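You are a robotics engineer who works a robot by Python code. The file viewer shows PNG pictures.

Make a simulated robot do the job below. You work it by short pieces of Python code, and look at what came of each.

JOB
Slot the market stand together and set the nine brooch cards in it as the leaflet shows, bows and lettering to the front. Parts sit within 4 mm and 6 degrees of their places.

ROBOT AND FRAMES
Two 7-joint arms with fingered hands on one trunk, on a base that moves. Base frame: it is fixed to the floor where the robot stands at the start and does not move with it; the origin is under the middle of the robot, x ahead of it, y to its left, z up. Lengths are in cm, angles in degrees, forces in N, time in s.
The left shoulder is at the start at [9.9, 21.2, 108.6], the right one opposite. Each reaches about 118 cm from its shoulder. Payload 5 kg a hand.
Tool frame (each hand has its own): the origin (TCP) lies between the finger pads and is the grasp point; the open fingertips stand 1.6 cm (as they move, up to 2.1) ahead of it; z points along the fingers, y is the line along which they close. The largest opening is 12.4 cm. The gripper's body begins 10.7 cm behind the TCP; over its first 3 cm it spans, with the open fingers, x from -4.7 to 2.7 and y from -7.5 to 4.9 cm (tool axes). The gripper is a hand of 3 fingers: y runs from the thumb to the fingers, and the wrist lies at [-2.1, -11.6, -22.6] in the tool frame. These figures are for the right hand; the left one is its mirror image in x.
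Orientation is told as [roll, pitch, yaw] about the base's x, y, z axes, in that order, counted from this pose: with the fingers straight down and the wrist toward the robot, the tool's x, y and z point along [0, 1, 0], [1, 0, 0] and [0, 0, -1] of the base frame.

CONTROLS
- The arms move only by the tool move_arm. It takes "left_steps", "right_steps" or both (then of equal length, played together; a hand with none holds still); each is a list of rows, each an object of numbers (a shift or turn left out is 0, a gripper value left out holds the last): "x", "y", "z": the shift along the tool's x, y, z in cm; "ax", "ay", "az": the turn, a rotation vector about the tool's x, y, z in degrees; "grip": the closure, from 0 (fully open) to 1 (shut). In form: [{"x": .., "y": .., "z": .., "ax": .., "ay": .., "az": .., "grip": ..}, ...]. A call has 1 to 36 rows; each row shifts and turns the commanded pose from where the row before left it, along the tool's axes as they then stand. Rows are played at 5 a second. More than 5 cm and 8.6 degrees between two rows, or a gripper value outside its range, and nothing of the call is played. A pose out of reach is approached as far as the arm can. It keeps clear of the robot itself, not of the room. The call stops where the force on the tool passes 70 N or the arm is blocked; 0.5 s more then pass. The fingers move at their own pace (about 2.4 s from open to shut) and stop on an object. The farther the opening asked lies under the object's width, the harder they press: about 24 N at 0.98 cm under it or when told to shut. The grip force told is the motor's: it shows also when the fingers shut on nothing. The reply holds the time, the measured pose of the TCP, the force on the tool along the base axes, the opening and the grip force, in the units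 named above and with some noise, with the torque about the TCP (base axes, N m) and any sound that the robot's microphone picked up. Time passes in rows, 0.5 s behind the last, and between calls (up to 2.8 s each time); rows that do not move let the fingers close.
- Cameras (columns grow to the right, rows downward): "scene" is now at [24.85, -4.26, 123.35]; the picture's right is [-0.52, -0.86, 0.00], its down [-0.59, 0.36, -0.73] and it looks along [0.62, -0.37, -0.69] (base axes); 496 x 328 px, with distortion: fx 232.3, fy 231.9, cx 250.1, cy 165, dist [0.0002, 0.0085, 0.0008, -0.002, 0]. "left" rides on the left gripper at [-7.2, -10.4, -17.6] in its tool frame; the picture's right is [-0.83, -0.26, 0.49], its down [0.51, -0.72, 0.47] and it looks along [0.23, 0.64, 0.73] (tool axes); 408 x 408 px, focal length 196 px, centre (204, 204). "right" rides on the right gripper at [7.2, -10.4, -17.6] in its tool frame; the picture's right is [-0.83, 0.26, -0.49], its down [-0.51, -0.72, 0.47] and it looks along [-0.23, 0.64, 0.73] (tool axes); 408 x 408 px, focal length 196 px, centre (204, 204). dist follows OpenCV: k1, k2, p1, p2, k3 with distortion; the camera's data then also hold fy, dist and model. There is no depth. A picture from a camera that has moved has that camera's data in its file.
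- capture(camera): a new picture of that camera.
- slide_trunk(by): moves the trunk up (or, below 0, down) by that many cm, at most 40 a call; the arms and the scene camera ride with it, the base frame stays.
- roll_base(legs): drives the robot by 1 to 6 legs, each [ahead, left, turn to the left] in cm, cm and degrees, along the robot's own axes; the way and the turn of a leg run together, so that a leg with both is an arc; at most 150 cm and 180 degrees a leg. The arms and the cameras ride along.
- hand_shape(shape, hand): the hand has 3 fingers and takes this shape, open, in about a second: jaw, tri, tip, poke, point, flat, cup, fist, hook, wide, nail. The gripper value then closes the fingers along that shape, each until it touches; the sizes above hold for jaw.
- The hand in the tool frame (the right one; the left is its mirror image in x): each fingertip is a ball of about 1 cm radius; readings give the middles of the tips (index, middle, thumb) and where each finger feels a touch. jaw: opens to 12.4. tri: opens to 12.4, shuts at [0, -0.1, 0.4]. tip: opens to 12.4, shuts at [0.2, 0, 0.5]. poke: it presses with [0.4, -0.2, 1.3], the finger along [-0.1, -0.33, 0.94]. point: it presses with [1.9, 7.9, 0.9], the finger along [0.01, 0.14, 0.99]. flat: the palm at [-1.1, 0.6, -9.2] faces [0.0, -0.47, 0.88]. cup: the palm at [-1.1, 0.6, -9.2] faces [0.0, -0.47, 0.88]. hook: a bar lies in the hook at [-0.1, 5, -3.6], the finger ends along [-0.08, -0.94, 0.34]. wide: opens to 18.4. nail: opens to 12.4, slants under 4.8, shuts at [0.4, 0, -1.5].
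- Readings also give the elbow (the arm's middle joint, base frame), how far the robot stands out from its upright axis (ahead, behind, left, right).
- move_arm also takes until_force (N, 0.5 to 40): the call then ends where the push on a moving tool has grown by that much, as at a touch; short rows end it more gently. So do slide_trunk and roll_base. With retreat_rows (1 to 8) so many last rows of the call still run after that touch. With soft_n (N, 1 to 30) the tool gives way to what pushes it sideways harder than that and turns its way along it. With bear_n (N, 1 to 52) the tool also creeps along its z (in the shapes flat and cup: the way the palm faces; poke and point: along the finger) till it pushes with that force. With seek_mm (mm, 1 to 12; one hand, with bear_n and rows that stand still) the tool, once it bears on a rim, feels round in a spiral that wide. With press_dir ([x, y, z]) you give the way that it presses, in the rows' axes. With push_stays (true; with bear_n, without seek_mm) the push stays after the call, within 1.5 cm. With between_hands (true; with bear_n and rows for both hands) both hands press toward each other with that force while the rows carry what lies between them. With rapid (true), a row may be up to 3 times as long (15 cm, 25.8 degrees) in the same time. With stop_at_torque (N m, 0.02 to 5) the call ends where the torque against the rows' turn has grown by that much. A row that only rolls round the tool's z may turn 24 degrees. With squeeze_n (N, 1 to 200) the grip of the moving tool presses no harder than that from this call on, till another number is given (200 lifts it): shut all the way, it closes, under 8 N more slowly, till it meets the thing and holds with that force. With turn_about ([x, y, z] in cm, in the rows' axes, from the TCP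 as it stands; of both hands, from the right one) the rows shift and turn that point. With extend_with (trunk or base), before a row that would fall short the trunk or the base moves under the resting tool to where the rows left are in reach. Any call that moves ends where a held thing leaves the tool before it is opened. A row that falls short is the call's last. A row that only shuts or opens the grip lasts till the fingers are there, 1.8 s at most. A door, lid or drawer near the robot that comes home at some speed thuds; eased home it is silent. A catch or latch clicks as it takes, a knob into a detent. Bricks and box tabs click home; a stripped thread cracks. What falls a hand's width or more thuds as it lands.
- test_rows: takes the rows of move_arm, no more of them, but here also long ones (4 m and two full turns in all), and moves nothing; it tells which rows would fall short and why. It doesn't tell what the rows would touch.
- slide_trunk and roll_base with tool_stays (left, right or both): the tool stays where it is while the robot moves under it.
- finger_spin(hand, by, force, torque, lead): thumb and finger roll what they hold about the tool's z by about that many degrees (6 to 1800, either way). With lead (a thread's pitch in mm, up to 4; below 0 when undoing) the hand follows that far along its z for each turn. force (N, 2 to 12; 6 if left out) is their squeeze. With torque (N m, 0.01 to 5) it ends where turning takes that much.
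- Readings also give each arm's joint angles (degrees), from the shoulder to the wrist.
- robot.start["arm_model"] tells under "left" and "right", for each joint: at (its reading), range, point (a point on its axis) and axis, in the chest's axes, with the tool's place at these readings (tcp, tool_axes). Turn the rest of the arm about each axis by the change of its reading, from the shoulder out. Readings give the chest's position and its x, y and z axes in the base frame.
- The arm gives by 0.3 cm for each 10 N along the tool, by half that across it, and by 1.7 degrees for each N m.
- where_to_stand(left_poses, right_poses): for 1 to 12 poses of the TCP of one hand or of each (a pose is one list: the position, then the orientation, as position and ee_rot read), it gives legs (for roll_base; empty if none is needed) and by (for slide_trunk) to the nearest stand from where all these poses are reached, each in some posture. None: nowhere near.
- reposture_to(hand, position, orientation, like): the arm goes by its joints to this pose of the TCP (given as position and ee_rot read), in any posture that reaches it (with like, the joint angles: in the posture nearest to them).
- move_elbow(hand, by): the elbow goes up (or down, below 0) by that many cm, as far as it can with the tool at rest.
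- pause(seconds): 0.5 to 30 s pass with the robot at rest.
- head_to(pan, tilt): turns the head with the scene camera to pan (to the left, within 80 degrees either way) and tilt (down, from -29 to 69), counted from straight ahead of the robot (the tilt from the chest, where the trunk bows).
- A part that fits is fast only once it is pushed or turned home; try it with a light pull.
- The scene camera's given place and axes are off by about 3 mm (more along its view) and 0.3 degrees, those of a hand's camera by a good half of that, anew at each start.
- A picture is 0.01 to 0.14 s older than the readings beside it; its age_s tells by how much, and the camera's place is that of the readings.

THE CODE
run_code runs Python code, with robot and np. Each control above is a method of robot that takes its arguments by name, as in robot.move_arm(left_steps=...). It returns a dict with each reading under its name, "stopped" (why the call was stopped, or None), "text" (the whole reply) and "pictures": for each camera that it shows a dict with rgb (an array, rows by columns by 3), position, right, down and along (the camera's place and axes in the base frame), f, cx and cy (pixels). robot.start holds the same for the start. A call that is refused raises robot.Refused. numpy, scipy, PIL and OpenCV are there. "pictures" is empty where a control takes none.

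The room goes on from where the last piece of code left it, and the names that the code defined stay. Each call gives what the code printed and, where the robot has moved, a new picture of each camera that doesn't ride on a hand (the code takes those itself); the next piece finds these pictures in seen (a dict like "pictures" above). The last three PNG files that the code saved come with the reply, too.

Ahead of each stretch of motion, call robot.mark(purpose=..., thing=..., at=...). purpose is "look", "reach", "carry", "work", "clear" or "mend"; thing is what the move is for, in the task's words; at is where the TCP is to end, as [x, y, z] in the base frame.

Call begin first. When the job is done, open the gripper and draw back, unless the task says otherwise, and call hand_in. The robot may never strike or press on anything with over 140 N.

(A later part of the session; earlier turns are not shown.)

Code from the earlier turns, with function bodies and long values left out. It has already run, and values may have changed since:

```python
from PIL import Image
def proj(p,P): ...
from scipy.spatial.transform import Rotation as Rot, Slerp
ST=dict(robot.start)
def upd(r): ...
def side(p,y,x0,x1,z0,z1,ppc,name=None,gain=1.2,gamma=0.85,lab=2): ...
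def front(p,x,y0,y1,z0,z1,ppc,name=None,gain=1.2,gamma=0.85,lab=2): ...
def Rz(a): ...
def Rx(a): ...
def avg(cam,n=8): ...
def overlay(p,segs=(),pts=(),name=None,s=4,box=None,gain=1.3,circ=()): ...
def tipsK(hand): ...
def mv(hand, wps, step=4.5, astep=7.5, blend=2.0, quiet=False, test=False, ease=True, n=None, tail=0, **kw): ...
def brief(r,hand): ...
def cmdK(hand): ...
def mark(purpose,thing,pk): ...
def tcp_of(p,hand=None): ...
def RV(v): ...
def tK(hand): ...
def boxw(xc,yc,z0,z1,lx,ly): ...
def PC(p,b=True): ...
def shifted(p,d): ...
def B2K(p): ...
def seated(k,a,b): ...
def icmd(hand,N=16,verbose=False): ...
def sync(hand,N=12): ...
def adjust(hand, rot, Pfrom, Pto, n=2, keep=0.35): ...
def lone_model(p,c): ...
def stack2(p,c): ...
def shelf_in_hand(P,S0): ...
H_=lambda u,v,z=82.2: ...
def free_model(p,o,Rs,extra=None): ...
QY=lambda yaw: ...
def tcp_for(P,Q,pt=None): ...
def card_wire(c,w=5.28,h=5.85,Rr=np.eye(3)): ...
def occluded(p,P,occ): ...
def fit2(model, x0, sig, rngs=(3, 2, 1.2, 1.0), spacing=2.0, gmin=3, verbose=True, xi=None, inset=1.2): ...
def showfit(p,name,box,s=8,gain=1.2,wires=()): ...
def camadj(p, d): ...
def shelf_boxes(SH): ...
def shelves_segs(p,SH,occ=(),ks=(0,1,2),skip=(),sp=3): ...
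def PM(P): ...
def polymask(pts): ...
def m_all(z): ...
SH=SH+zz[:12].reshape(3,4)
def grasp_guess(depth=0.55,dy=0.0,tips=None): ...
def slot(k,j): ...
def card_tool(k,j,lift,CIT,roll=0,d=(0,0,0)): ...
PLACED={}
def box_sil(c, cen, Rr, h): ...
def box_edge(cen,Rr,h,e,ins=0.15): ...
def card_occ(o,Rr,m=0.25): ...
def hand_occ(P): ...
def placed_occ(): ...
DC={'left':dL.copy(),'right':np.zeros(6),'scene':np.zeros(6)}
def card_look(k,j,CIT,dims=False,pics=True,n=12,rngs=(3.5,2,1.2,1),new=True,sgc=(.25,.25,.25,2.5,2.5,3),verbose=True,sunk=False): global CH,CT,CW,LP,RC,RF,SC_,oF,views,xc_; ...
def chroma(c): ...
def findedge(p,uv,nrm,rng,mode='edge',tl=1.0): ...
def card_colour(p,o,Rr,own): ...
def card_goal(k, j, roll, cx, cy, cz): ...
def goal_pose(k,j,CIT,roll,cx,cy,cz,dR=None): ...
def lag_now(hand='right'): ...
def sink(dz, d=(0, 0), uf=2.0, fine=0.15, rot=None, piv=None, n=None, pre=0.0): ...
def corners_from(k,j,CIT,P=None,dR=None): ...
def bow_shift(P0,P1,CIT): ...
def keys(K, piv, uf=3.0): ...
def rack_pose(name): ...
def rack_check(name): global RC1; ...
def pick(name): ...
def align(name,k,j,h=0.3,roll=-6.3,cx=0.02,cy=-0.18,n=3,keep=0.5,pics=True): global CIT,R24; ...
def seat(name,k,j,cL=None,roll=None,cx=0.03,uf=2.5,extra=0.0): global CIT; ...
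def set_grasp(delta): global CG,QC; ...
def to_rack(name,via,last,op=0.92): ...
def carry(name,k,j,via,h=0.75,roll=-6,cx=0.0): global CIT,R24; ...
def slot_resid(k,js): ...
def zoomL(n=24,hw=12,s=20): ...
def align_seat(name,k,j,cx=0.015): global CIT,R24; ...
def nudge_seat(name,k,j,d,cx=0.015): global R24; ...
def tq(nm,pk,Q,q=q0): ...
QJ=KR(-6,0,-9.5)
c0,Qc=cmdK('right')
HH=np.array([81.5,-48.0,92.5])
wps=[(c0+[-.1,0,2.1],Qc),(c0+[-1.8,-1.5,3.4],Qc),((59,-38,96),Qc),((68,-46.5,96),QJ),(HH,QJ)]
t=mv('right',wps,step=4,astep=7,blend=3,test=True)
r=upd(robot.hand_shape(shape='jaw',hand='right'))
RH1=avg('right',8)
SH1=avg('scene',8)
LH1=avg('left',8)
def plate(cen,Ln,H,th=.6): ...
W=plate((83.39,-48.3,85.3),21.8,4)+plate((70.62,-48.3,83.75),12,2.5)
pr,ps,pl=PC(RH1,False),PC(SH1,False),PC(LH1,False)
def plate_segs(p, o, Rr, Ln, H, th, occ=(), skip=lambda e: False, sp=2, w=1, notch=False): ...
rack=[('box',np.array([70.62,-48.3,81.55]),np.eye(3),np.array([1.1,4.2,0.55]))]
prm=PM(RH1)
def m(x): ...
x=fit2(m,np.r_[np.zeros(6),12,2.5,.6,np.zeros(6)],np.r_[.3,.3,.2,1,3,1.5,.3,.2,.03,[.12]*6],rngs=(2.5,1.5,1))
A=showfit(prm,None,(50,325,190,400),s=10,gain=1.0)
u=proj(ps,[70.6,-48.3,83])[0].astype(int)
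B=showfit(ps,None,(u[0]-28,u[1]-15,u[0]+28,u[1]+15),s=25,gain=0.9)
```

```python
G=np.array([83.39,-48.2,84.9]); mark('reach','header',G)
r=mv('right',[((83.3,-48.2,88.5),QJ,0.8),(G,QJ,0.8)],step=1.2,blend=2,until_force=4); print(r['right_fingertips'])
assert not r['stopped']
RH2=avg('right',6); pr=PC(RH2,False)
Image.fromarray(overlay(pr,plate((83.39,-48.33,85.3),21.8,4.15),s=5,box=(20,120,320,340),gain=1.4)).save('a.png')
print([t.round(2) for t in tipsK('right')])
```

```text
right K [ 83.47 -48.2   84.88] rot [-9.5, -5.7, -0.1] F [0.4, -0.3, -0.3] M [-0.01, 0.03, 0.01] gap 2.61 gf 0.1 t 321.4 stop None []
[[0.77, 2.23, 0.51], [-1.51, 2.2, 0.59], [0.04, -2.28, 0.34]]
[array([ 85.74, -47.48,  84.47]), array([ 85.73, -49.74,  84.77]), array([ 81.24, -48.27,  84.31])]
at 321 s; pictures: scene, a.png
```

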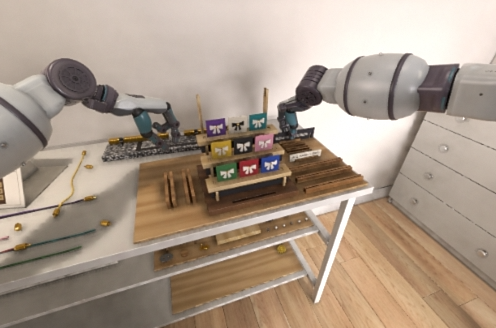

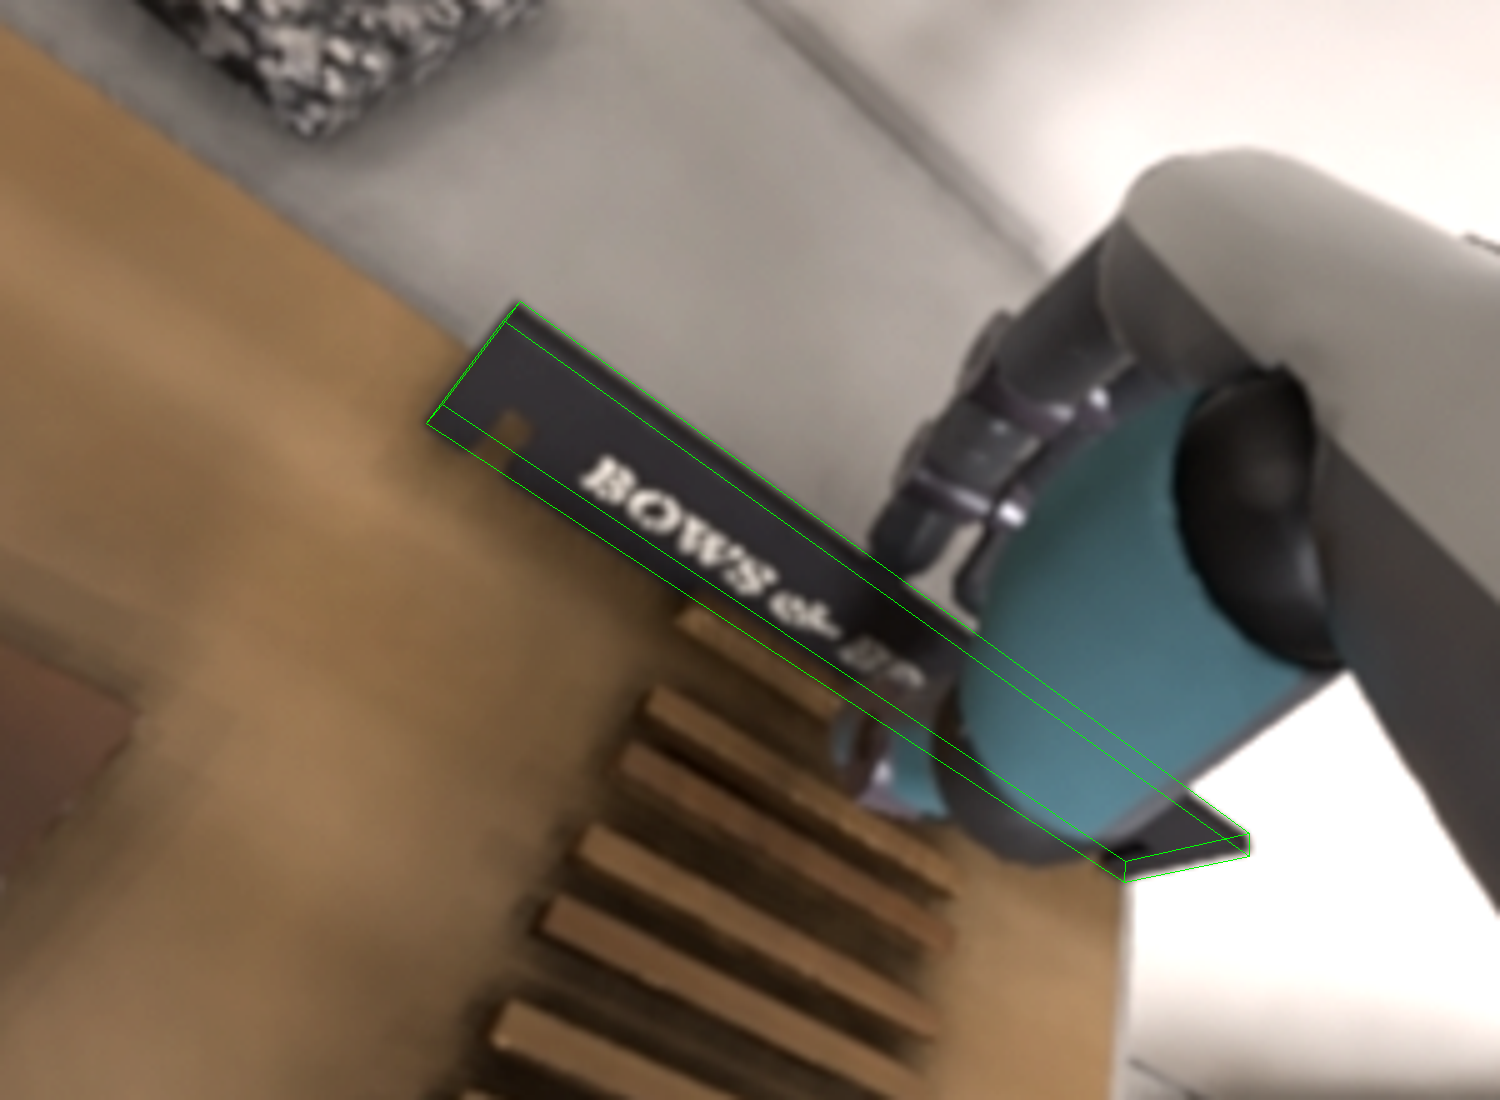

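```python
r=upd(robot.move_arm(right_steps=[{'grip':1.0}])); brief(r,'right'); print(r['right_fingertips'],r.get('right_touch'))
RH3=avg('right',8); LH3=avg('left',12); SH3=avg('scene',12)
pl=PM(LH3); ps=PC(SH3,False)
def m(x):
    return shelves_segs(camadj(pl,x[:6]),SH,placed_occ(),skip=list(PLACED.values()))+shelves_segs(camadj(ps,x[6:]),SH,placed_occ(),skip=list(PLACED.values()))
x=fit2(m,np.r_[DC['left_last'],DC['scene_last']],[.1,.1,.1,.15,.15,.15]*2,rngs=(2,1.2,1)); print({k:np.round(v,2) for k,v in DC.items()})
pla=camadj(pl,x[:6]); psa=camadj(ps,x[6:])
Image.fromarray(np.hstack([side(pla,-14.91,71.5,76,101,107,110,gain=1.0,lab=1),side(pla,-33.91,71.5,76,101,107,110,gain=1.0,lab=1),side(PC(RH1,False),-34.51,71.5,76,101,107,110,gain=1.0,lab=1)])).save('a.png')
```

```text
right K [ 83.5  -48.24  84.91] rot [-9.6, -5.9, 0.0] F [2.2, -2.0, -0.6] M [-0.04, -0.03, -0.08] gap 0.13 gf 24.4 t 323.2 stop None ['right_touch: [[1.22, 0.12, 0.45], [-1.61, 0.08, 0.39], [0.09, -0.51, 0.3]]']
[[1.15, 0.85, 0.47], [-1.57, 0.78, 0.41], [0.21, -1.33, 0.33]] [[1.22, 0.12, 0.45], [-1.61, 0.08, 0.39], [0.09, -0.51, 0.3]]
n 285 mad 0.15 x [ 0.01  0.   -0.15  0.02  0.3  -0.1   0.05 -0.09  0.03  0.22 -0.08  0.09]
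{'left': array([-0.05,  0.07,  0.  ,  0.22,  0.26, -0.06]), 'right': array([ 0.1 ,  0.  , -0.05,  0.15,  0.07, -0.03]), 'scene': array([-0.1 ,  0.  ,  0.09,  0.15, -0.1 ,  0.05]), 'left_last': array([-0.01,  0.04, -0.11,  0.02,  0.3 , -0.1 ]), 'right_last': array([ 0.16, -0.07, -0.08,  0.19,  0.07, -0.12]), 'scene_last': array([ 0.05, -0.11,  0.02,  0.22, -0.08,  0.08])}
at 323 s; pictures: scene, a.png
```

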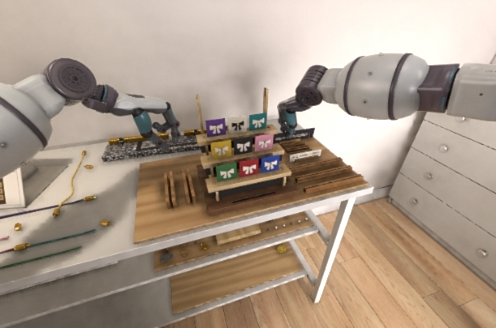

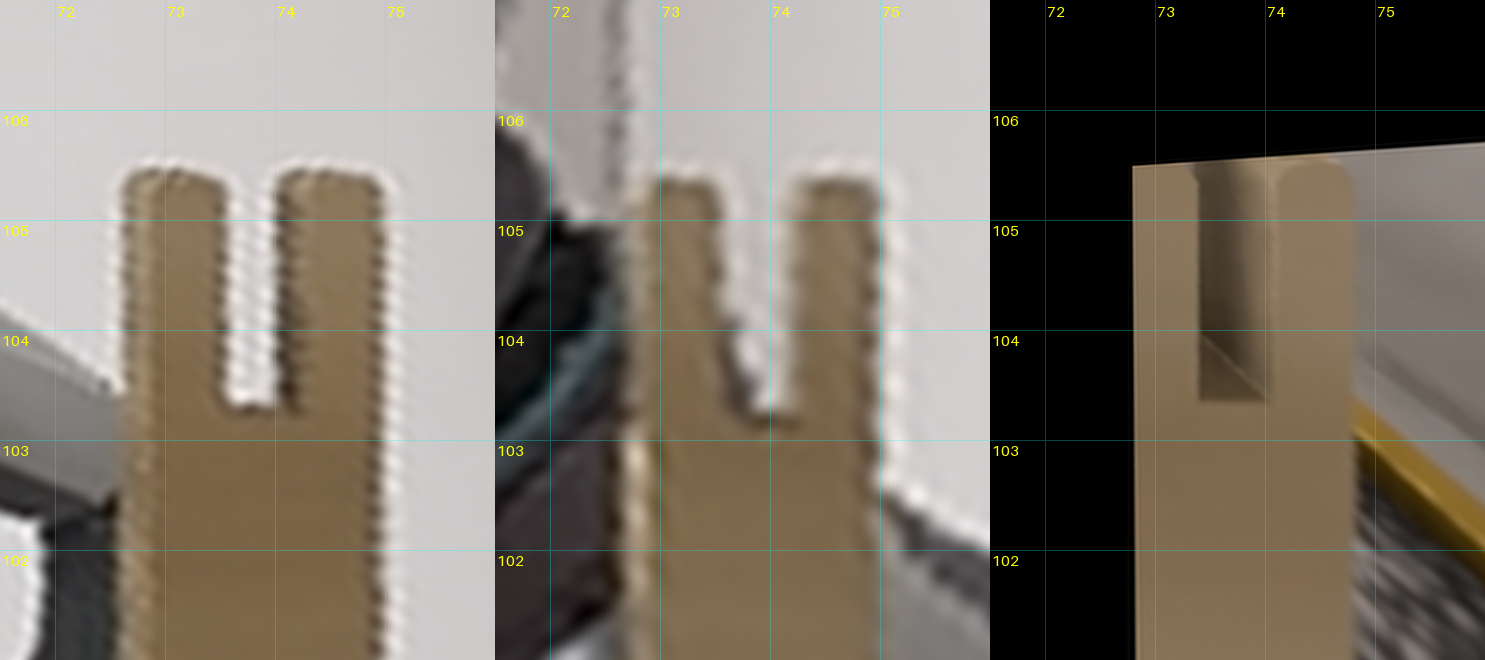

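```python
c0,Qc=cmdK('right'); HV=np.array([73.78,-24.6,110.15]); mark('carry','header',HV)
wps=[(c0+[0,0,1.8],Qc),(c0+[-0.1,0,14],Qc),((81,-41,110.8),Qc),((75.2,-27,111.3),Qc),(HV+[0,0,0.6],Qc),(HV,Qc)]
t=mv('right',wps,step=3.4,astep=6,blend=3,test=True); assert 'every row' in t
r=mv('right',wps,step=3.4,astep=6,blend=3); print(r['right_fingertips'],r['right_joint angles'])
RC=avg('right',10); LC_=avg('left',10); SC_=avg('scene',10)
o=tK('right')+[0.05,-0.09,0.4]; W=plate(o,21.8,4.15)
for y in (-15.21,-34.21):
    for xc in (73.24,74.6): W+=boxw(xc,y,103.3,105.45,0.68,0.6)
Image.fromarray(overlay(PC(RC,False),W,s=4.5,box=(10,110,330,340),gain=1.3)).save('a.png')
Image.fromarray(overlay(PC(LC_,False),W,s=8,box=(130,0,290,130),gain=1.1)).save('b.png')
Image.fromarray(overlay(PC(SC_,False),W,s=12,box=(180,55,300,135),gain=1.0)).save('c.png')
```

```text
15 every row is in reach
right fingertips at the last pose, as now bent (base frame): [[74.9, -23.6, 109.6], [74.8, -26.4, 110.1], [72.7, -24.6, 109.7]]
right K [ 73.83 -24.64 110.19] rot [-9.6, -5.9, -0.1] F [0.0, -0.3, -0.3] M [-0.04, 0.0, -0.02] gap 0.12 gf 24.1 t 326.9 stop None ['right_touch: [[1.05, 0.08, 0.52], [-1.65, 0.12, 0.42], [0.14, -0.5, 0.24]]']
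[[0.98, 0.72, 0.53], [-1.57, 0.78, 0.41], [0.06, -1.29, 0.26]] [-22.6, 137.4, 74.6, 96.8, 73.2, -74.7, 53.6]
at 327 s; pictures: scene, a.png, b.png, c.png
```

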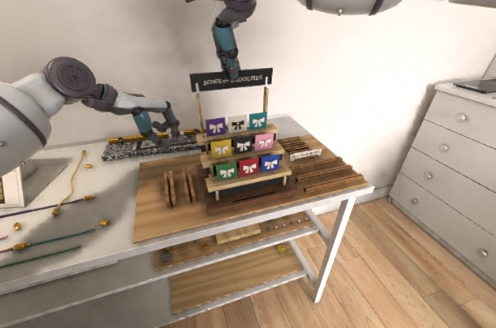

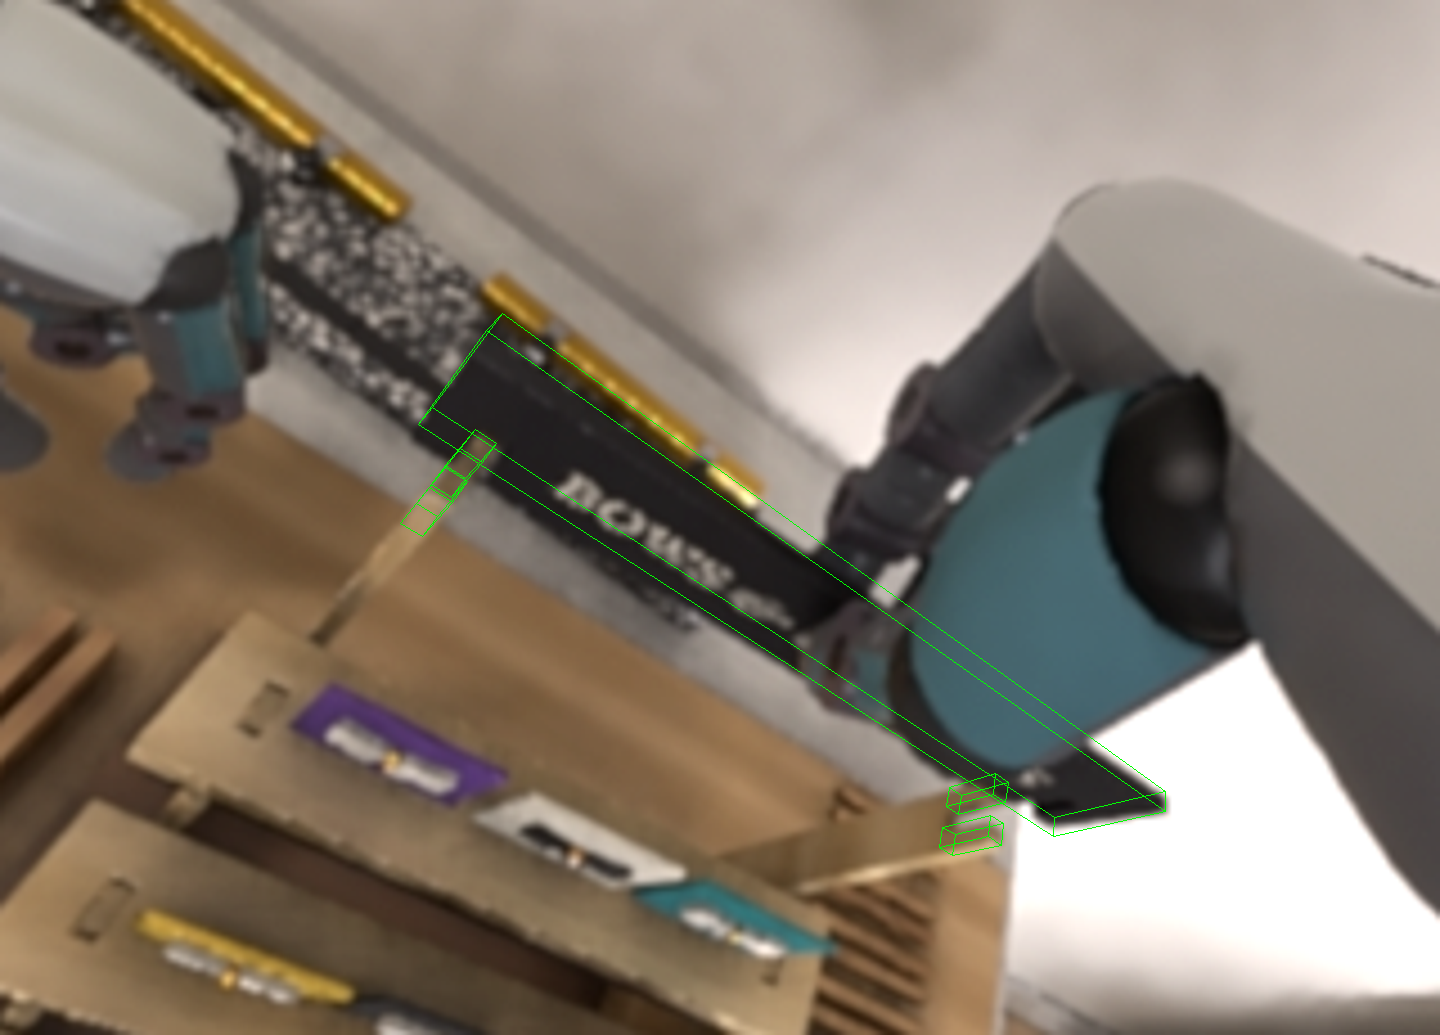

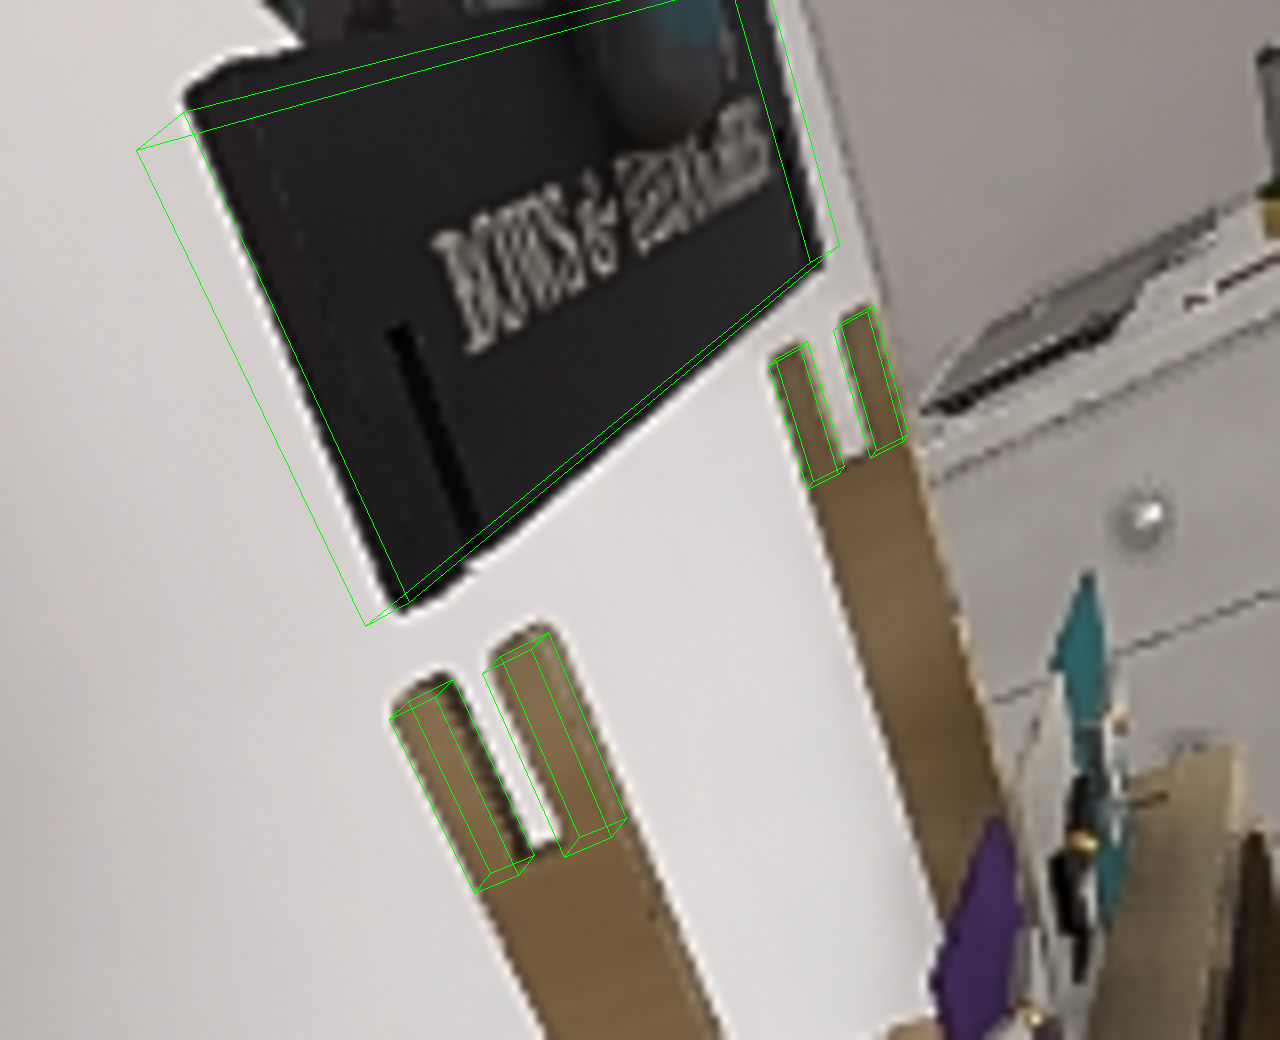

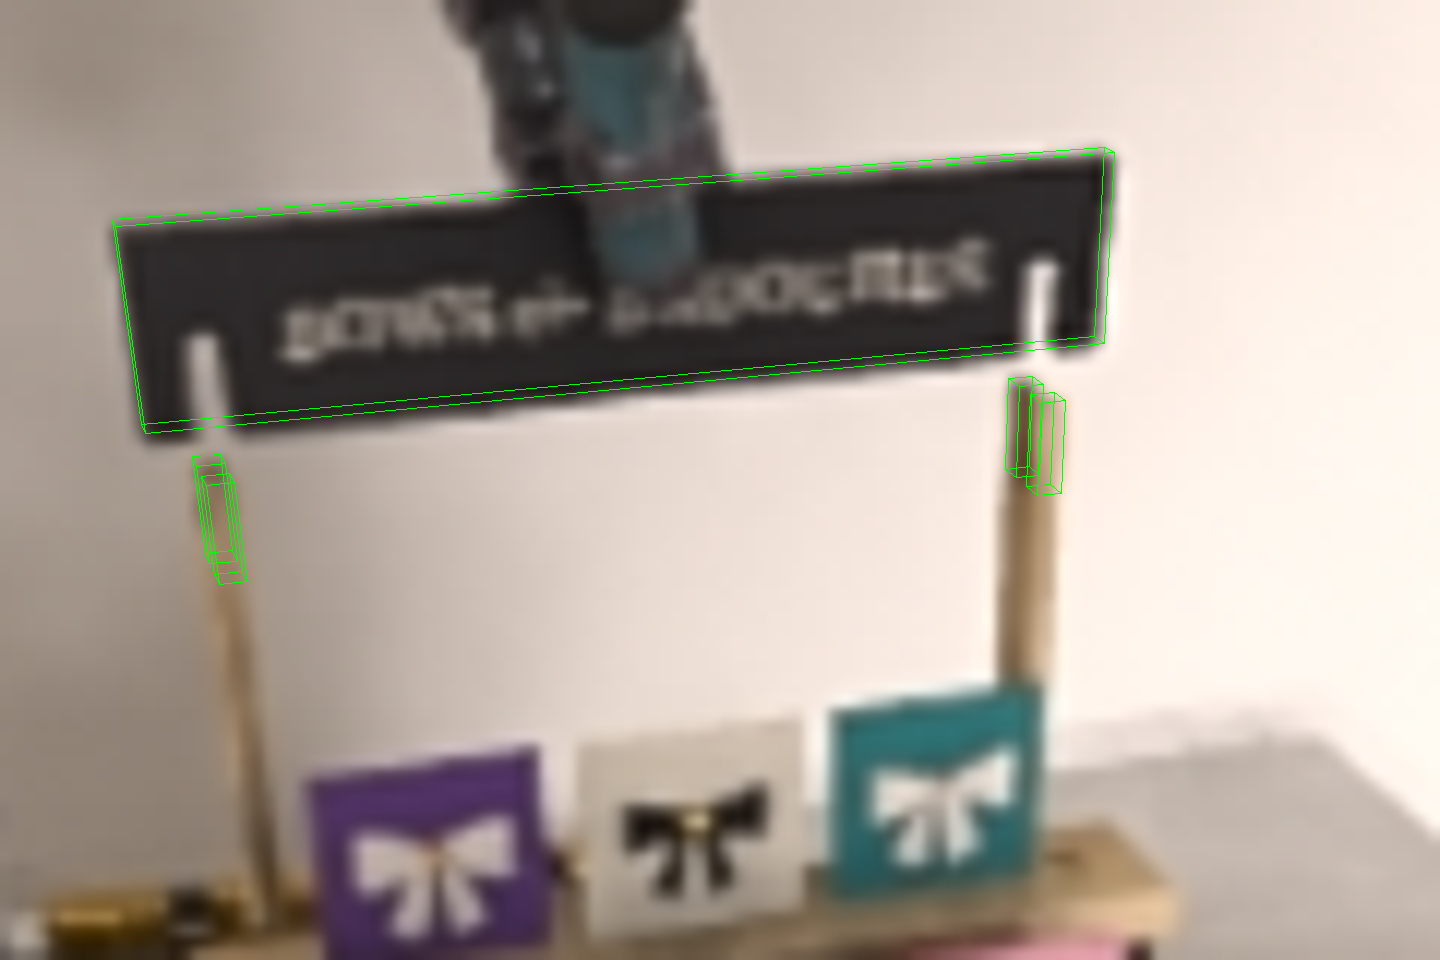

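```python
def sil_segs(p,cen,Rr,h,key,occ=(),axes=(0,1,2),keep=lambda e:True,sp=2,w=1,ins=0.15,cache={}):
    E=sil_segs.E.setdefault(key,box_sil(p.get('pos0',p['position']),cen,Rr,h))
    return [dict(p=p,A=A,B=B,occ=occ,sp=sp,w=w) for e in E if e[0] in axes and keep(e) for A,B in [box_edge(cen,Rr,h,e,ins)]]
sil_segs.E={}
def jaw_occ(P):
    t,Q=tcp_of(P); W=lambda q:B2K(t+Q@np.array(q))
    return [('sph',W(q),rr) for q,rr in (((1,.8,.5),1.3),((1,1.9,-.5),1.3),((1,2.4,-2),1.3),((1,2.9,-3.5),1.5),((-1.6,.8,.4),1.3),((-1.6,3.3,-.1),1.4),((-1.6,2,.1),1.3),((-1.6,4,-1.6),1.4),((0,-1.3,.3),1.3),((0,-2,-.6),1.4),((0,-2.6,-1.5),1.5),((0,-3.2,-3.5),1.7),((0,-3.6,-6),2.4))]
HD=np.array([21.8,4.2,.6,2.1,.7]); PO=np.array([73.9,-15.21,73.9,-34.21,105.45,2.04,.7,.6])
def hdr_look(o0,R0,n=10,new=True,rngs=(4,2.5,1.5,1),sgH=(.05,.08,.03,.1,.05),sgP=(.1,.15,.1,.15,.1,.05,.03,.02),sgo=(.3,.3,.3,1.5,3,3),dup=False):
    global RC,LC_,SC_
    if new: RC=avg('right',n); LC_=avg('left',n); SC_=avg('scene',n)
    P={'right':PM(RC),'left':PM(LC_),'scene':PC(SC_,False)}; sil_segs.E={}; ho=jaw_occ(RC); po=placed_occ()
    def m(x):
        o=o0+x[:3]; Rr=RV(x[3:6])@R0; Ln,H,th,nd,nw=x[6:11]; xl,yl,xr,yr,zt,pw,sw,pt=x[11:19]; S=[]; I=np.eye(3)
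        hb=[('box',o+Rr@[0,0,-(H-nd)/2],Rr,np.array([th/2,Ln/2,(H-nd)/2]))]+[('box',o+Rr@[0,yy,-H+nd/2],Rr,np.array([th/2,hl,nd/2])) for yy,hl in ((0,9.5-nw/2),((Ln/2+9.5+nw/2)/2,(Ln/2-9.5-nw/2)/2),(-(Ln/2+9.5+nw/2)/2,(Ln/2-9.5-nw/2)/2))]
        pb=[('box',np.array([xx+s*(pw+sw)/4,yy,zt-1.1]),I,np.array([(pw-sw)/4,pt/2,1.05])) for xx,yy in ((xl,yl),(xr,yr)) for s in (1,-1)]
        sb=[('box',np.array([xx,yy,101.4]),I,np.array([pw/2,pt/2,1.9])) for xx,yy in ((xl,yl),(xr,yr))]
        for i,(nm,p0) in enumerate(P.items()):
            p=camadj(p0,x[19+6*i:25+6*i]); oc=ho if nm!='right' else []
            S+=shelves_segs(p,SH,po+sb+hb+oc,skip=list(PLACED.values()))
            S+=sil_segs(p,*hb[0][1:],(nm,'h0'),occ=oc+pb,keep=lambda e:not(e[0]!=2 and e[3]==2 and e[4]==-1),ins=.25)
            for q in (1,2,3): S+=sil_segs(p,*hb[q][1:],(nm,'h',q),occ=oc+pb+sb+[b for t,b in enumerate(hb) if t!=q],keep=lambda e:not(e[0]!=2 and e[3]==2 and e[4]==1),ins=.25,sp=2 if q>1 else 2.5)
            for q,b in enumerate(pb):
                S+=sil_segs(p,*b[1:],(nm,'p',q),occ=oc+hb+[c for t,c in enumerate(pb) if t!=q],axes=(2,),sp=1.5,ins=.2)
                if nm=='left': S+=sil_segs(p,b[1]+[0,0,.05],b[2],b[3],(nm,'pt',q),occ=oc+hb,axes=(0,),keep=lambda e:e[4]==1,sp=1.5,ins=.12)
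            for q,b in enumerate(sb): S+=sil_segs(p,*b[1:],(nm,'s',q),occ=oc+hb+pb+po,axes=(2,),sp=2)
        return S
    x0=np.r_[np.zeros(6),HD,PO,DC['right_last'],DC['left_last'],DC['scene_last']]
    x=fit2(m,x0,np.r_[sgo,sgH,sgP,[.15,.15,.15,.2,.2,.2],[.1,.1,.1,.15,.15,.15]*2],rngs=rngs,verbose=False)
    o=o0+x[:3]; Rr=RV(x[3:6])@R0; H=x[7]
    print('n',len(fit2.e),'mad',np.median(np.abs(fit2.e)).round(2),'o',o.round(2),'rot',Rot.from_matrix(Rr).as_rotvec(degrees=True).round(2),'dims',x[6:11].round(2),'posts',x[11:19].round(2),'\ncams',x[19:].round(2))
    E=[o+Rr@[0,s*9.5,-H]-np.array([xx,yy,x[15]]) for s,xx,yy in ((1,x[11],x[12]),(-1,x[13],x[14]))]; print('notch mouths vs posts L',E[0].round(2),'R',E[1].round(2),'sd',fit2.sd[:6].round(2))
    DC['right_last'],DC['left_last'],DC['scene_last']=x[19:25],x[25:31],x[31:37]
    u=proj(P['scene'],o)[0].astype(int); v=proj(P['left'],[73.9,-20,105.5])[0].astype(int)
    showfit(P['right'],'a.png',(60,160,300,330),s=6,gain=1.4); A=showfit(P['left'],None,(v[0]-55,0,v[0]+45,120),s=7,gain=1.1); B=showfit(P['scene'],None,(u[0]-50,u[1]-15,u[0]+50,u[1]+69),s=10,gain=1.0)
    Image.fromarray(np.hstack([A,B])).save('b.png'); hdr_look.x=x; hdr_look.E=E; return o,Rr
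oH,RH_=hdr_look(tK('right')+[0,-0.02,0.3],Rz(2.2),new=False)
```

```text
n 984 mad 0.16 o [ 73.58 -24.84 110.49] rot [ 0.33 -3.85  1.73] dims [21.83  4.29  0.59  2.1   0.71] posts [ 73.95 -15.27  73.97 -34.3  105.41   2.11   0.75   0.6 ] 
cams [ 0.14 -0.02 -0.12 -0.03 -0.09  0.02  0.    0.01 -0.14  0.01  0.23 -0.12  0.08 -0.1  -0.04  0.09 -0.01  0.09]
notch mouths vs posts L [-0.37 -0.05  0.85] R [ 0.19 -0.    0.76] sd [0.03 0.03 0.03 0.09 0.27 0.08]
at 327 s; pictures: a.png, b.png
```

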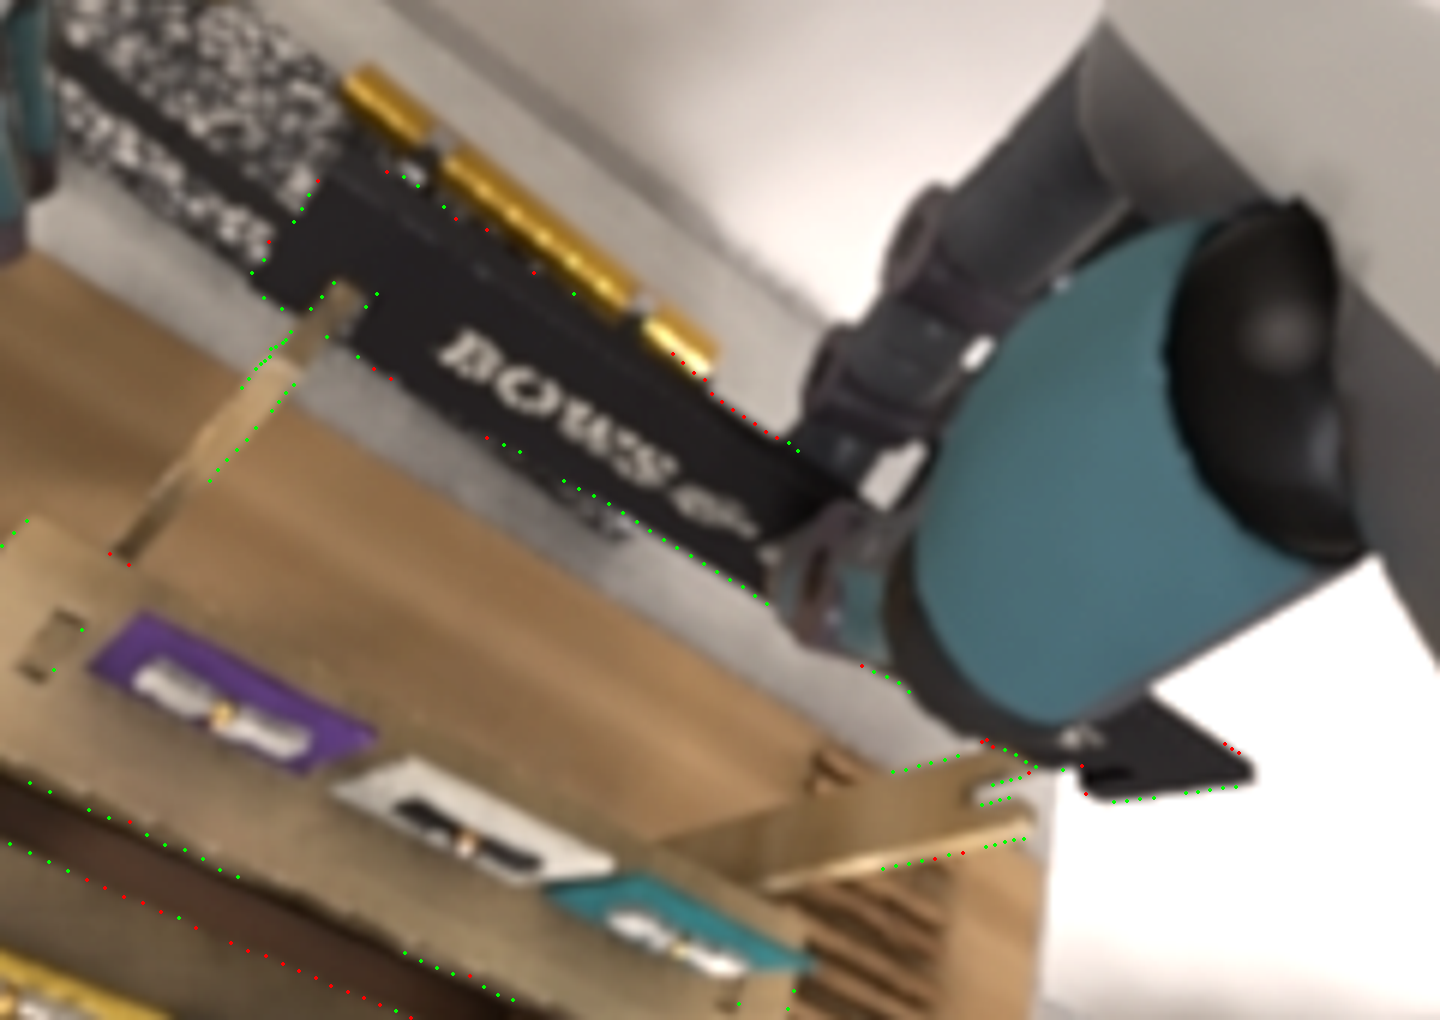

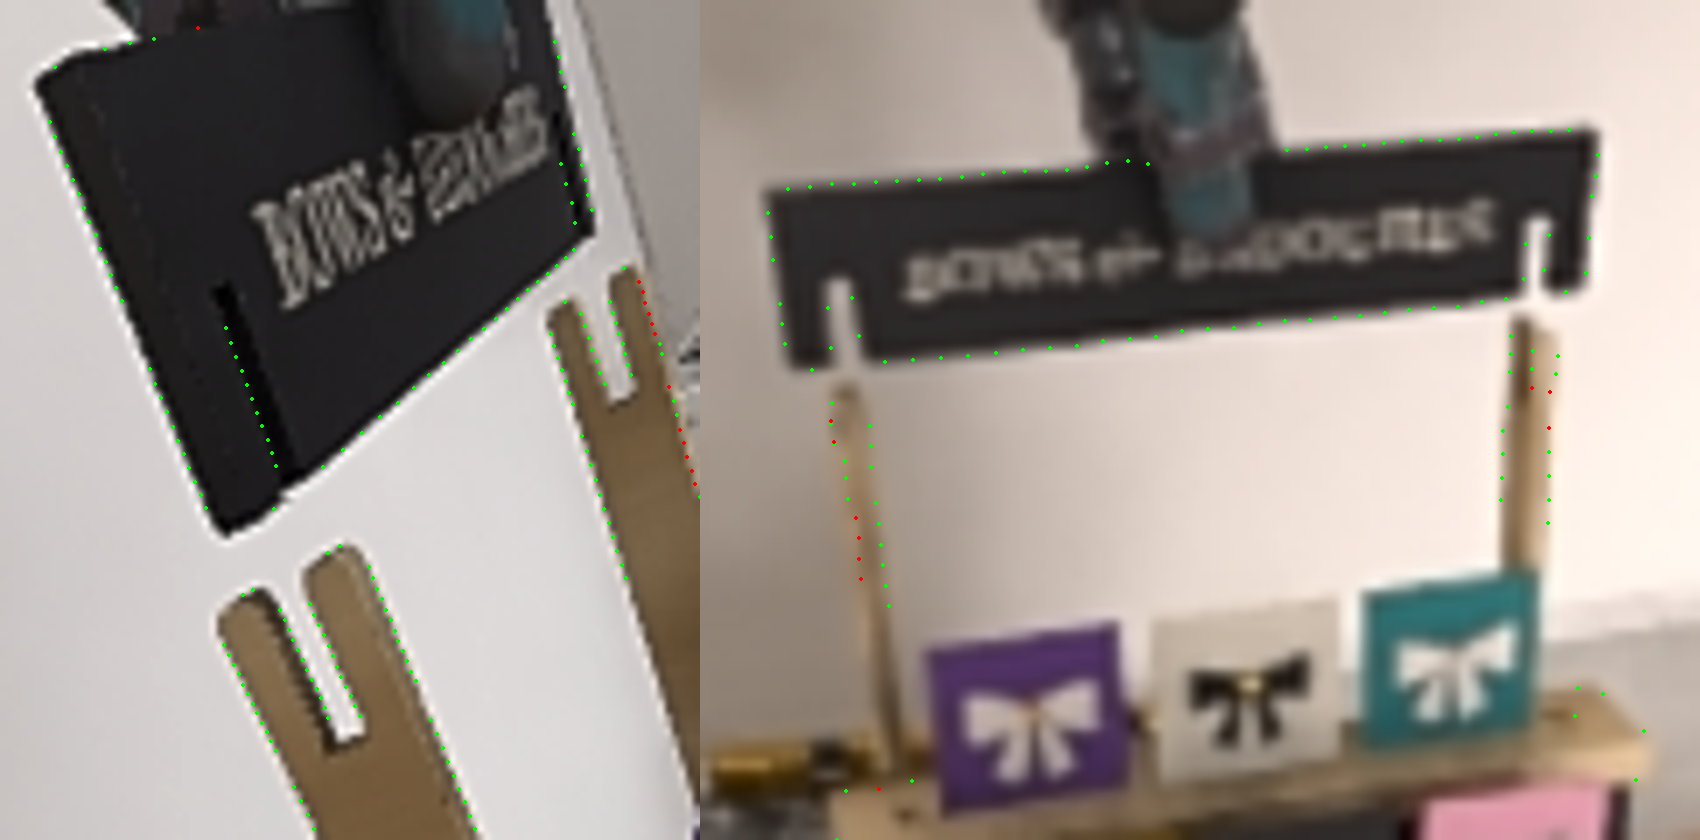

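```python
x=hdr_look.x; HD=x[6:11].copy(); PO=x[11:19].copy()
Rc=Rz(0.06)@RH_.T; w=Rot.from_matrix(Rc).as_rotvec(degrees=True); piv=oH+RH_@[0,0,-HD[1]]; e=np.mean(hdr_look.E,0); print(w.round(2),e.round(2))
mark('carry','header',tK('right')+[0.3,0,-0.5])
R24=RC; r=sink(e[2]-0.32,d=(-e[0],-e[1]),rot=w,piv=piv,n=4,uf=3)
o1=piv-e+[0,0,0.32+HD[1]]
oH,RH_=hdr_look(o1,Rz(0.06),rngs=(3,2,1.2,1),sgH=(.03,.03,.02,.05,.03),sgP=(.05,.05,.05,.05,.05,.03,.02,.02))
```

```text
[-0.33  3.85 -1.67] [-0.09 -0.02  0.8 ]
moved [ 0.4   0.18 -0.44] F [-0.1, -0.1, -1.1] stop None [] [[0.57, 0.16, 0.43], [-1.47, 0.03, 0.41], [-0.06, -0.5, 0.24]]
n 1007 mad 0.17 o [ 73.99 -24.9  110.08] rot [-0.83 -0.62 -2.13] dims [21.85  4.3   0.59  2.1   0.72] posts [ 73.95 -15.25  73.96 -34.3  105.4    2.1    0.76   0.6 ] 
cams [ 0.14  0.   -0.22 -0.14 -0.15 -0.04  0.01  0.02 -0.12 -0.01  0.21 -0.16  0.13 -0.1  -0.05  0.07  0.05  0.09]
notch mouths vs posts L [ 0.44 -0.22  0.24] R [-0.28 -0.16  0.51] sd [0.03 0.03 0.02 0.09 0.46 0.09]
at 328 s; pictures: scene, a.png, b.png
```

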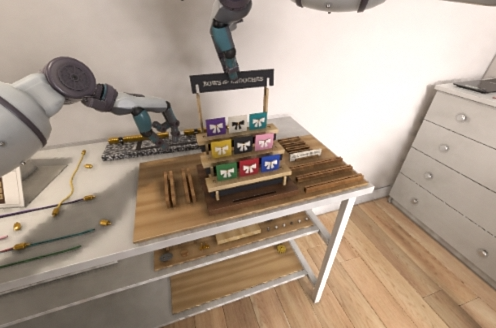

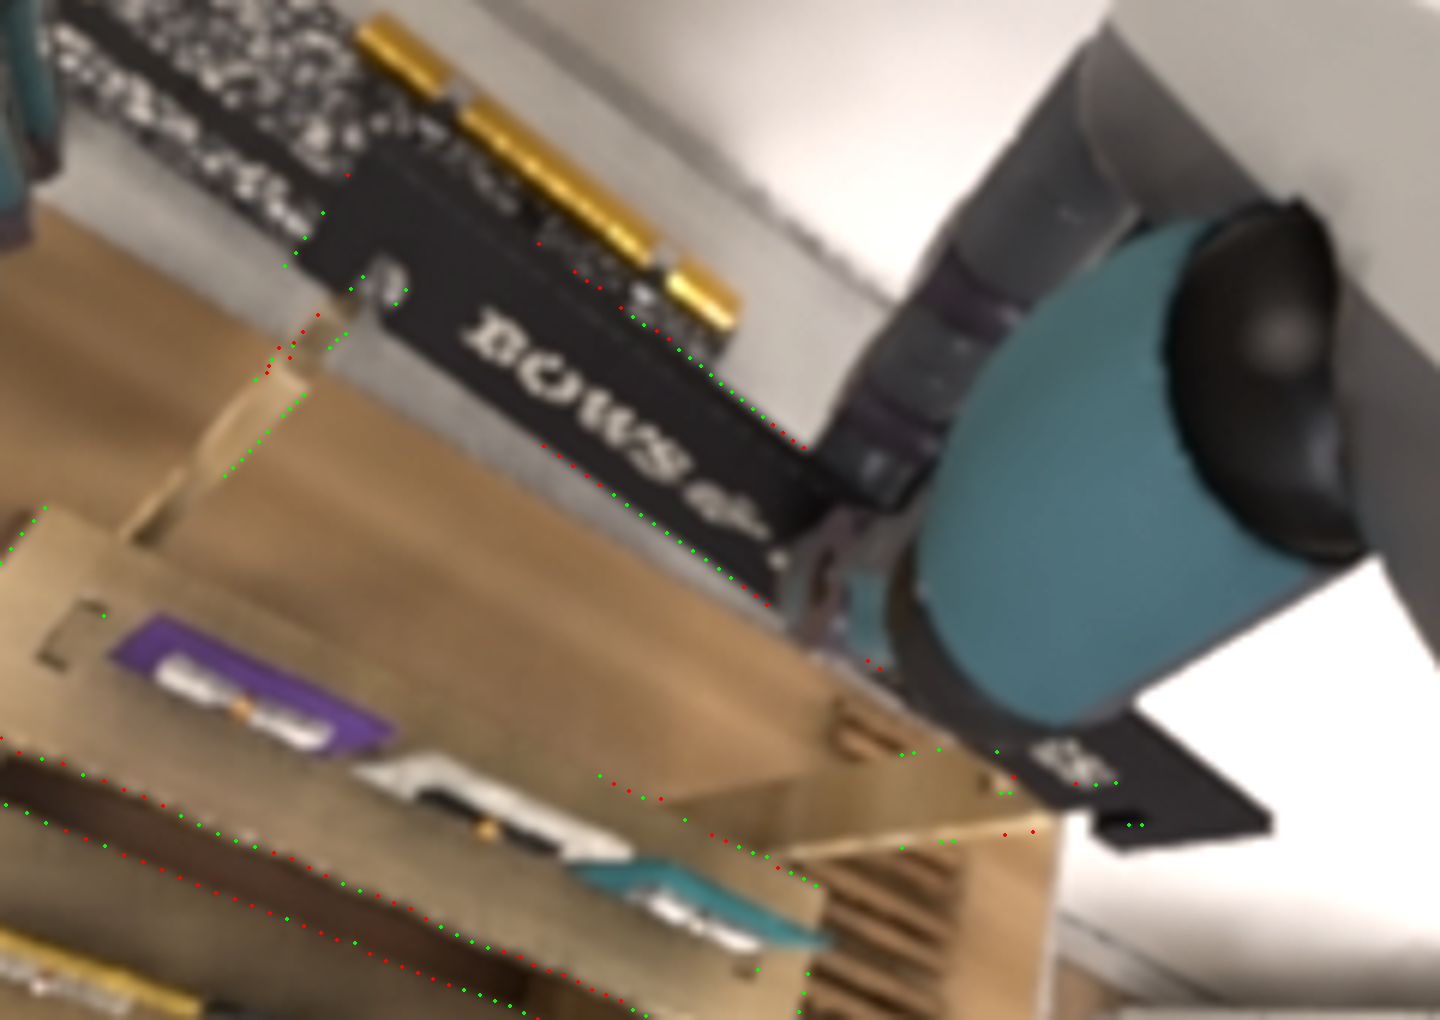

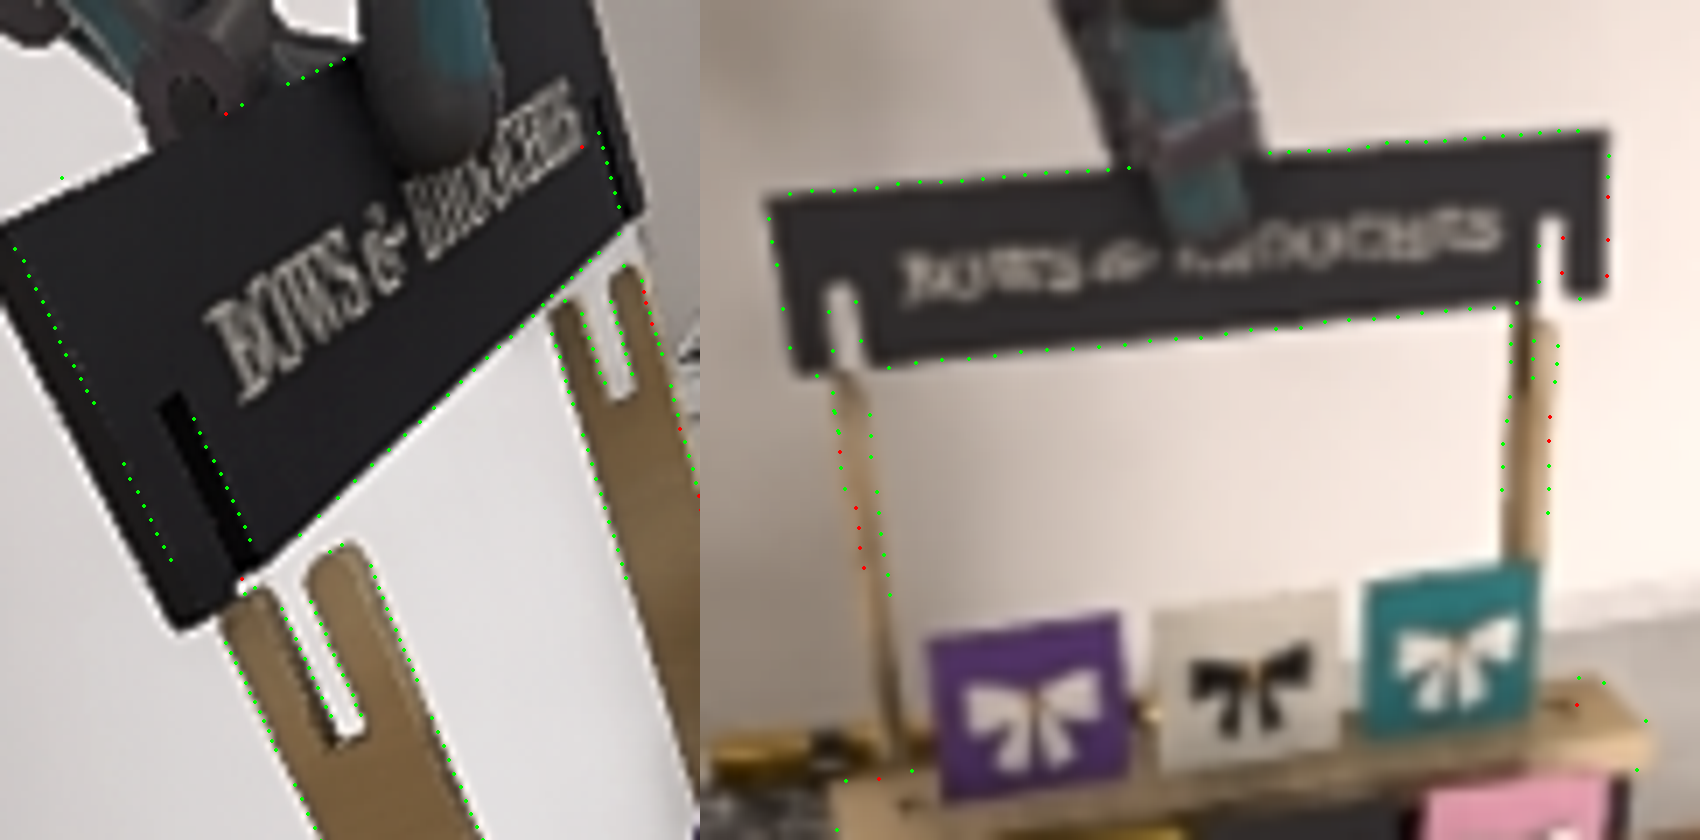

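```python
kw=dict(sgH=(.03,.03,.02,.05,.03),sgP=(.05,.05,.05,.05,.05,.03,.02,.02))
oH,RH_=hdr_look(oH,Rz(-4.5)@Rx(-0.5),new=False,rngs=(4,3,2,1.2,1),**kw)
oH,RH_=hdr_look(oH,RH_,new=True,rngs=(4,3,2,1.2,1),**kw)
r=robot.capture(camera='right'); print({k:r.get(k) for k in ('time_s','right_fingertips','right_touch','right_grasp_force','right_finger_gap')})
```

```text
n 1095 mad 0.16 o [ 73.89 -24.82 110.07] rot [-1.48 -1.13 -4.9 ] dims [21.85  4.3   0.57  2.1   0.69] posts [ 73.94 -15.25  73.95 -34.29 105.39   2.1    0.75   0.6 ] 
cams [ 0.15  0.   -0.19 -0.16 -0.06 -0.02  0.    0.   -0.14 -0.    0.22 -0.22  0.13 -0.1  -0.07  0.07  0.08  0.05]
notch mouths vs posts L [ 0.84 -0.22  0.15] R [-0.79 -0.1   0.62] sd [0.03 0.03 0.02 0.08 0.28 0.07]
n 1088 mad 0.17 o [ 73.89 -24.82 110.07] rot [-1.48 -1.13 -4.9 ] dims [21.85  4.3   0.57  2.1   0.69] posts [ 73.94 -15.25  73.95 -34.29 105.39   2.1    0.75   0.6 ] 
cams [ 0.15  0.   -0.19 -0.17 -0.04 -0.02  0.    0.   -0.15 -0.01  0.23 -0.23  0.13 -0.1  -0.07  0.06  0.1   0.02]
notch mouths vs posts L [ 0.84 -0.22  0.15] R [-0.79 -0.1   0.62] sd [0.03 0.03 0.02 0.08 0.28 0.07]
{'time_s': None, 'right_fingertips': None, 'right_touch': None, 'right_grasp_force': None, 'right_finger_gap': None}
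at 328 s; pictures: a.png, b.png
```

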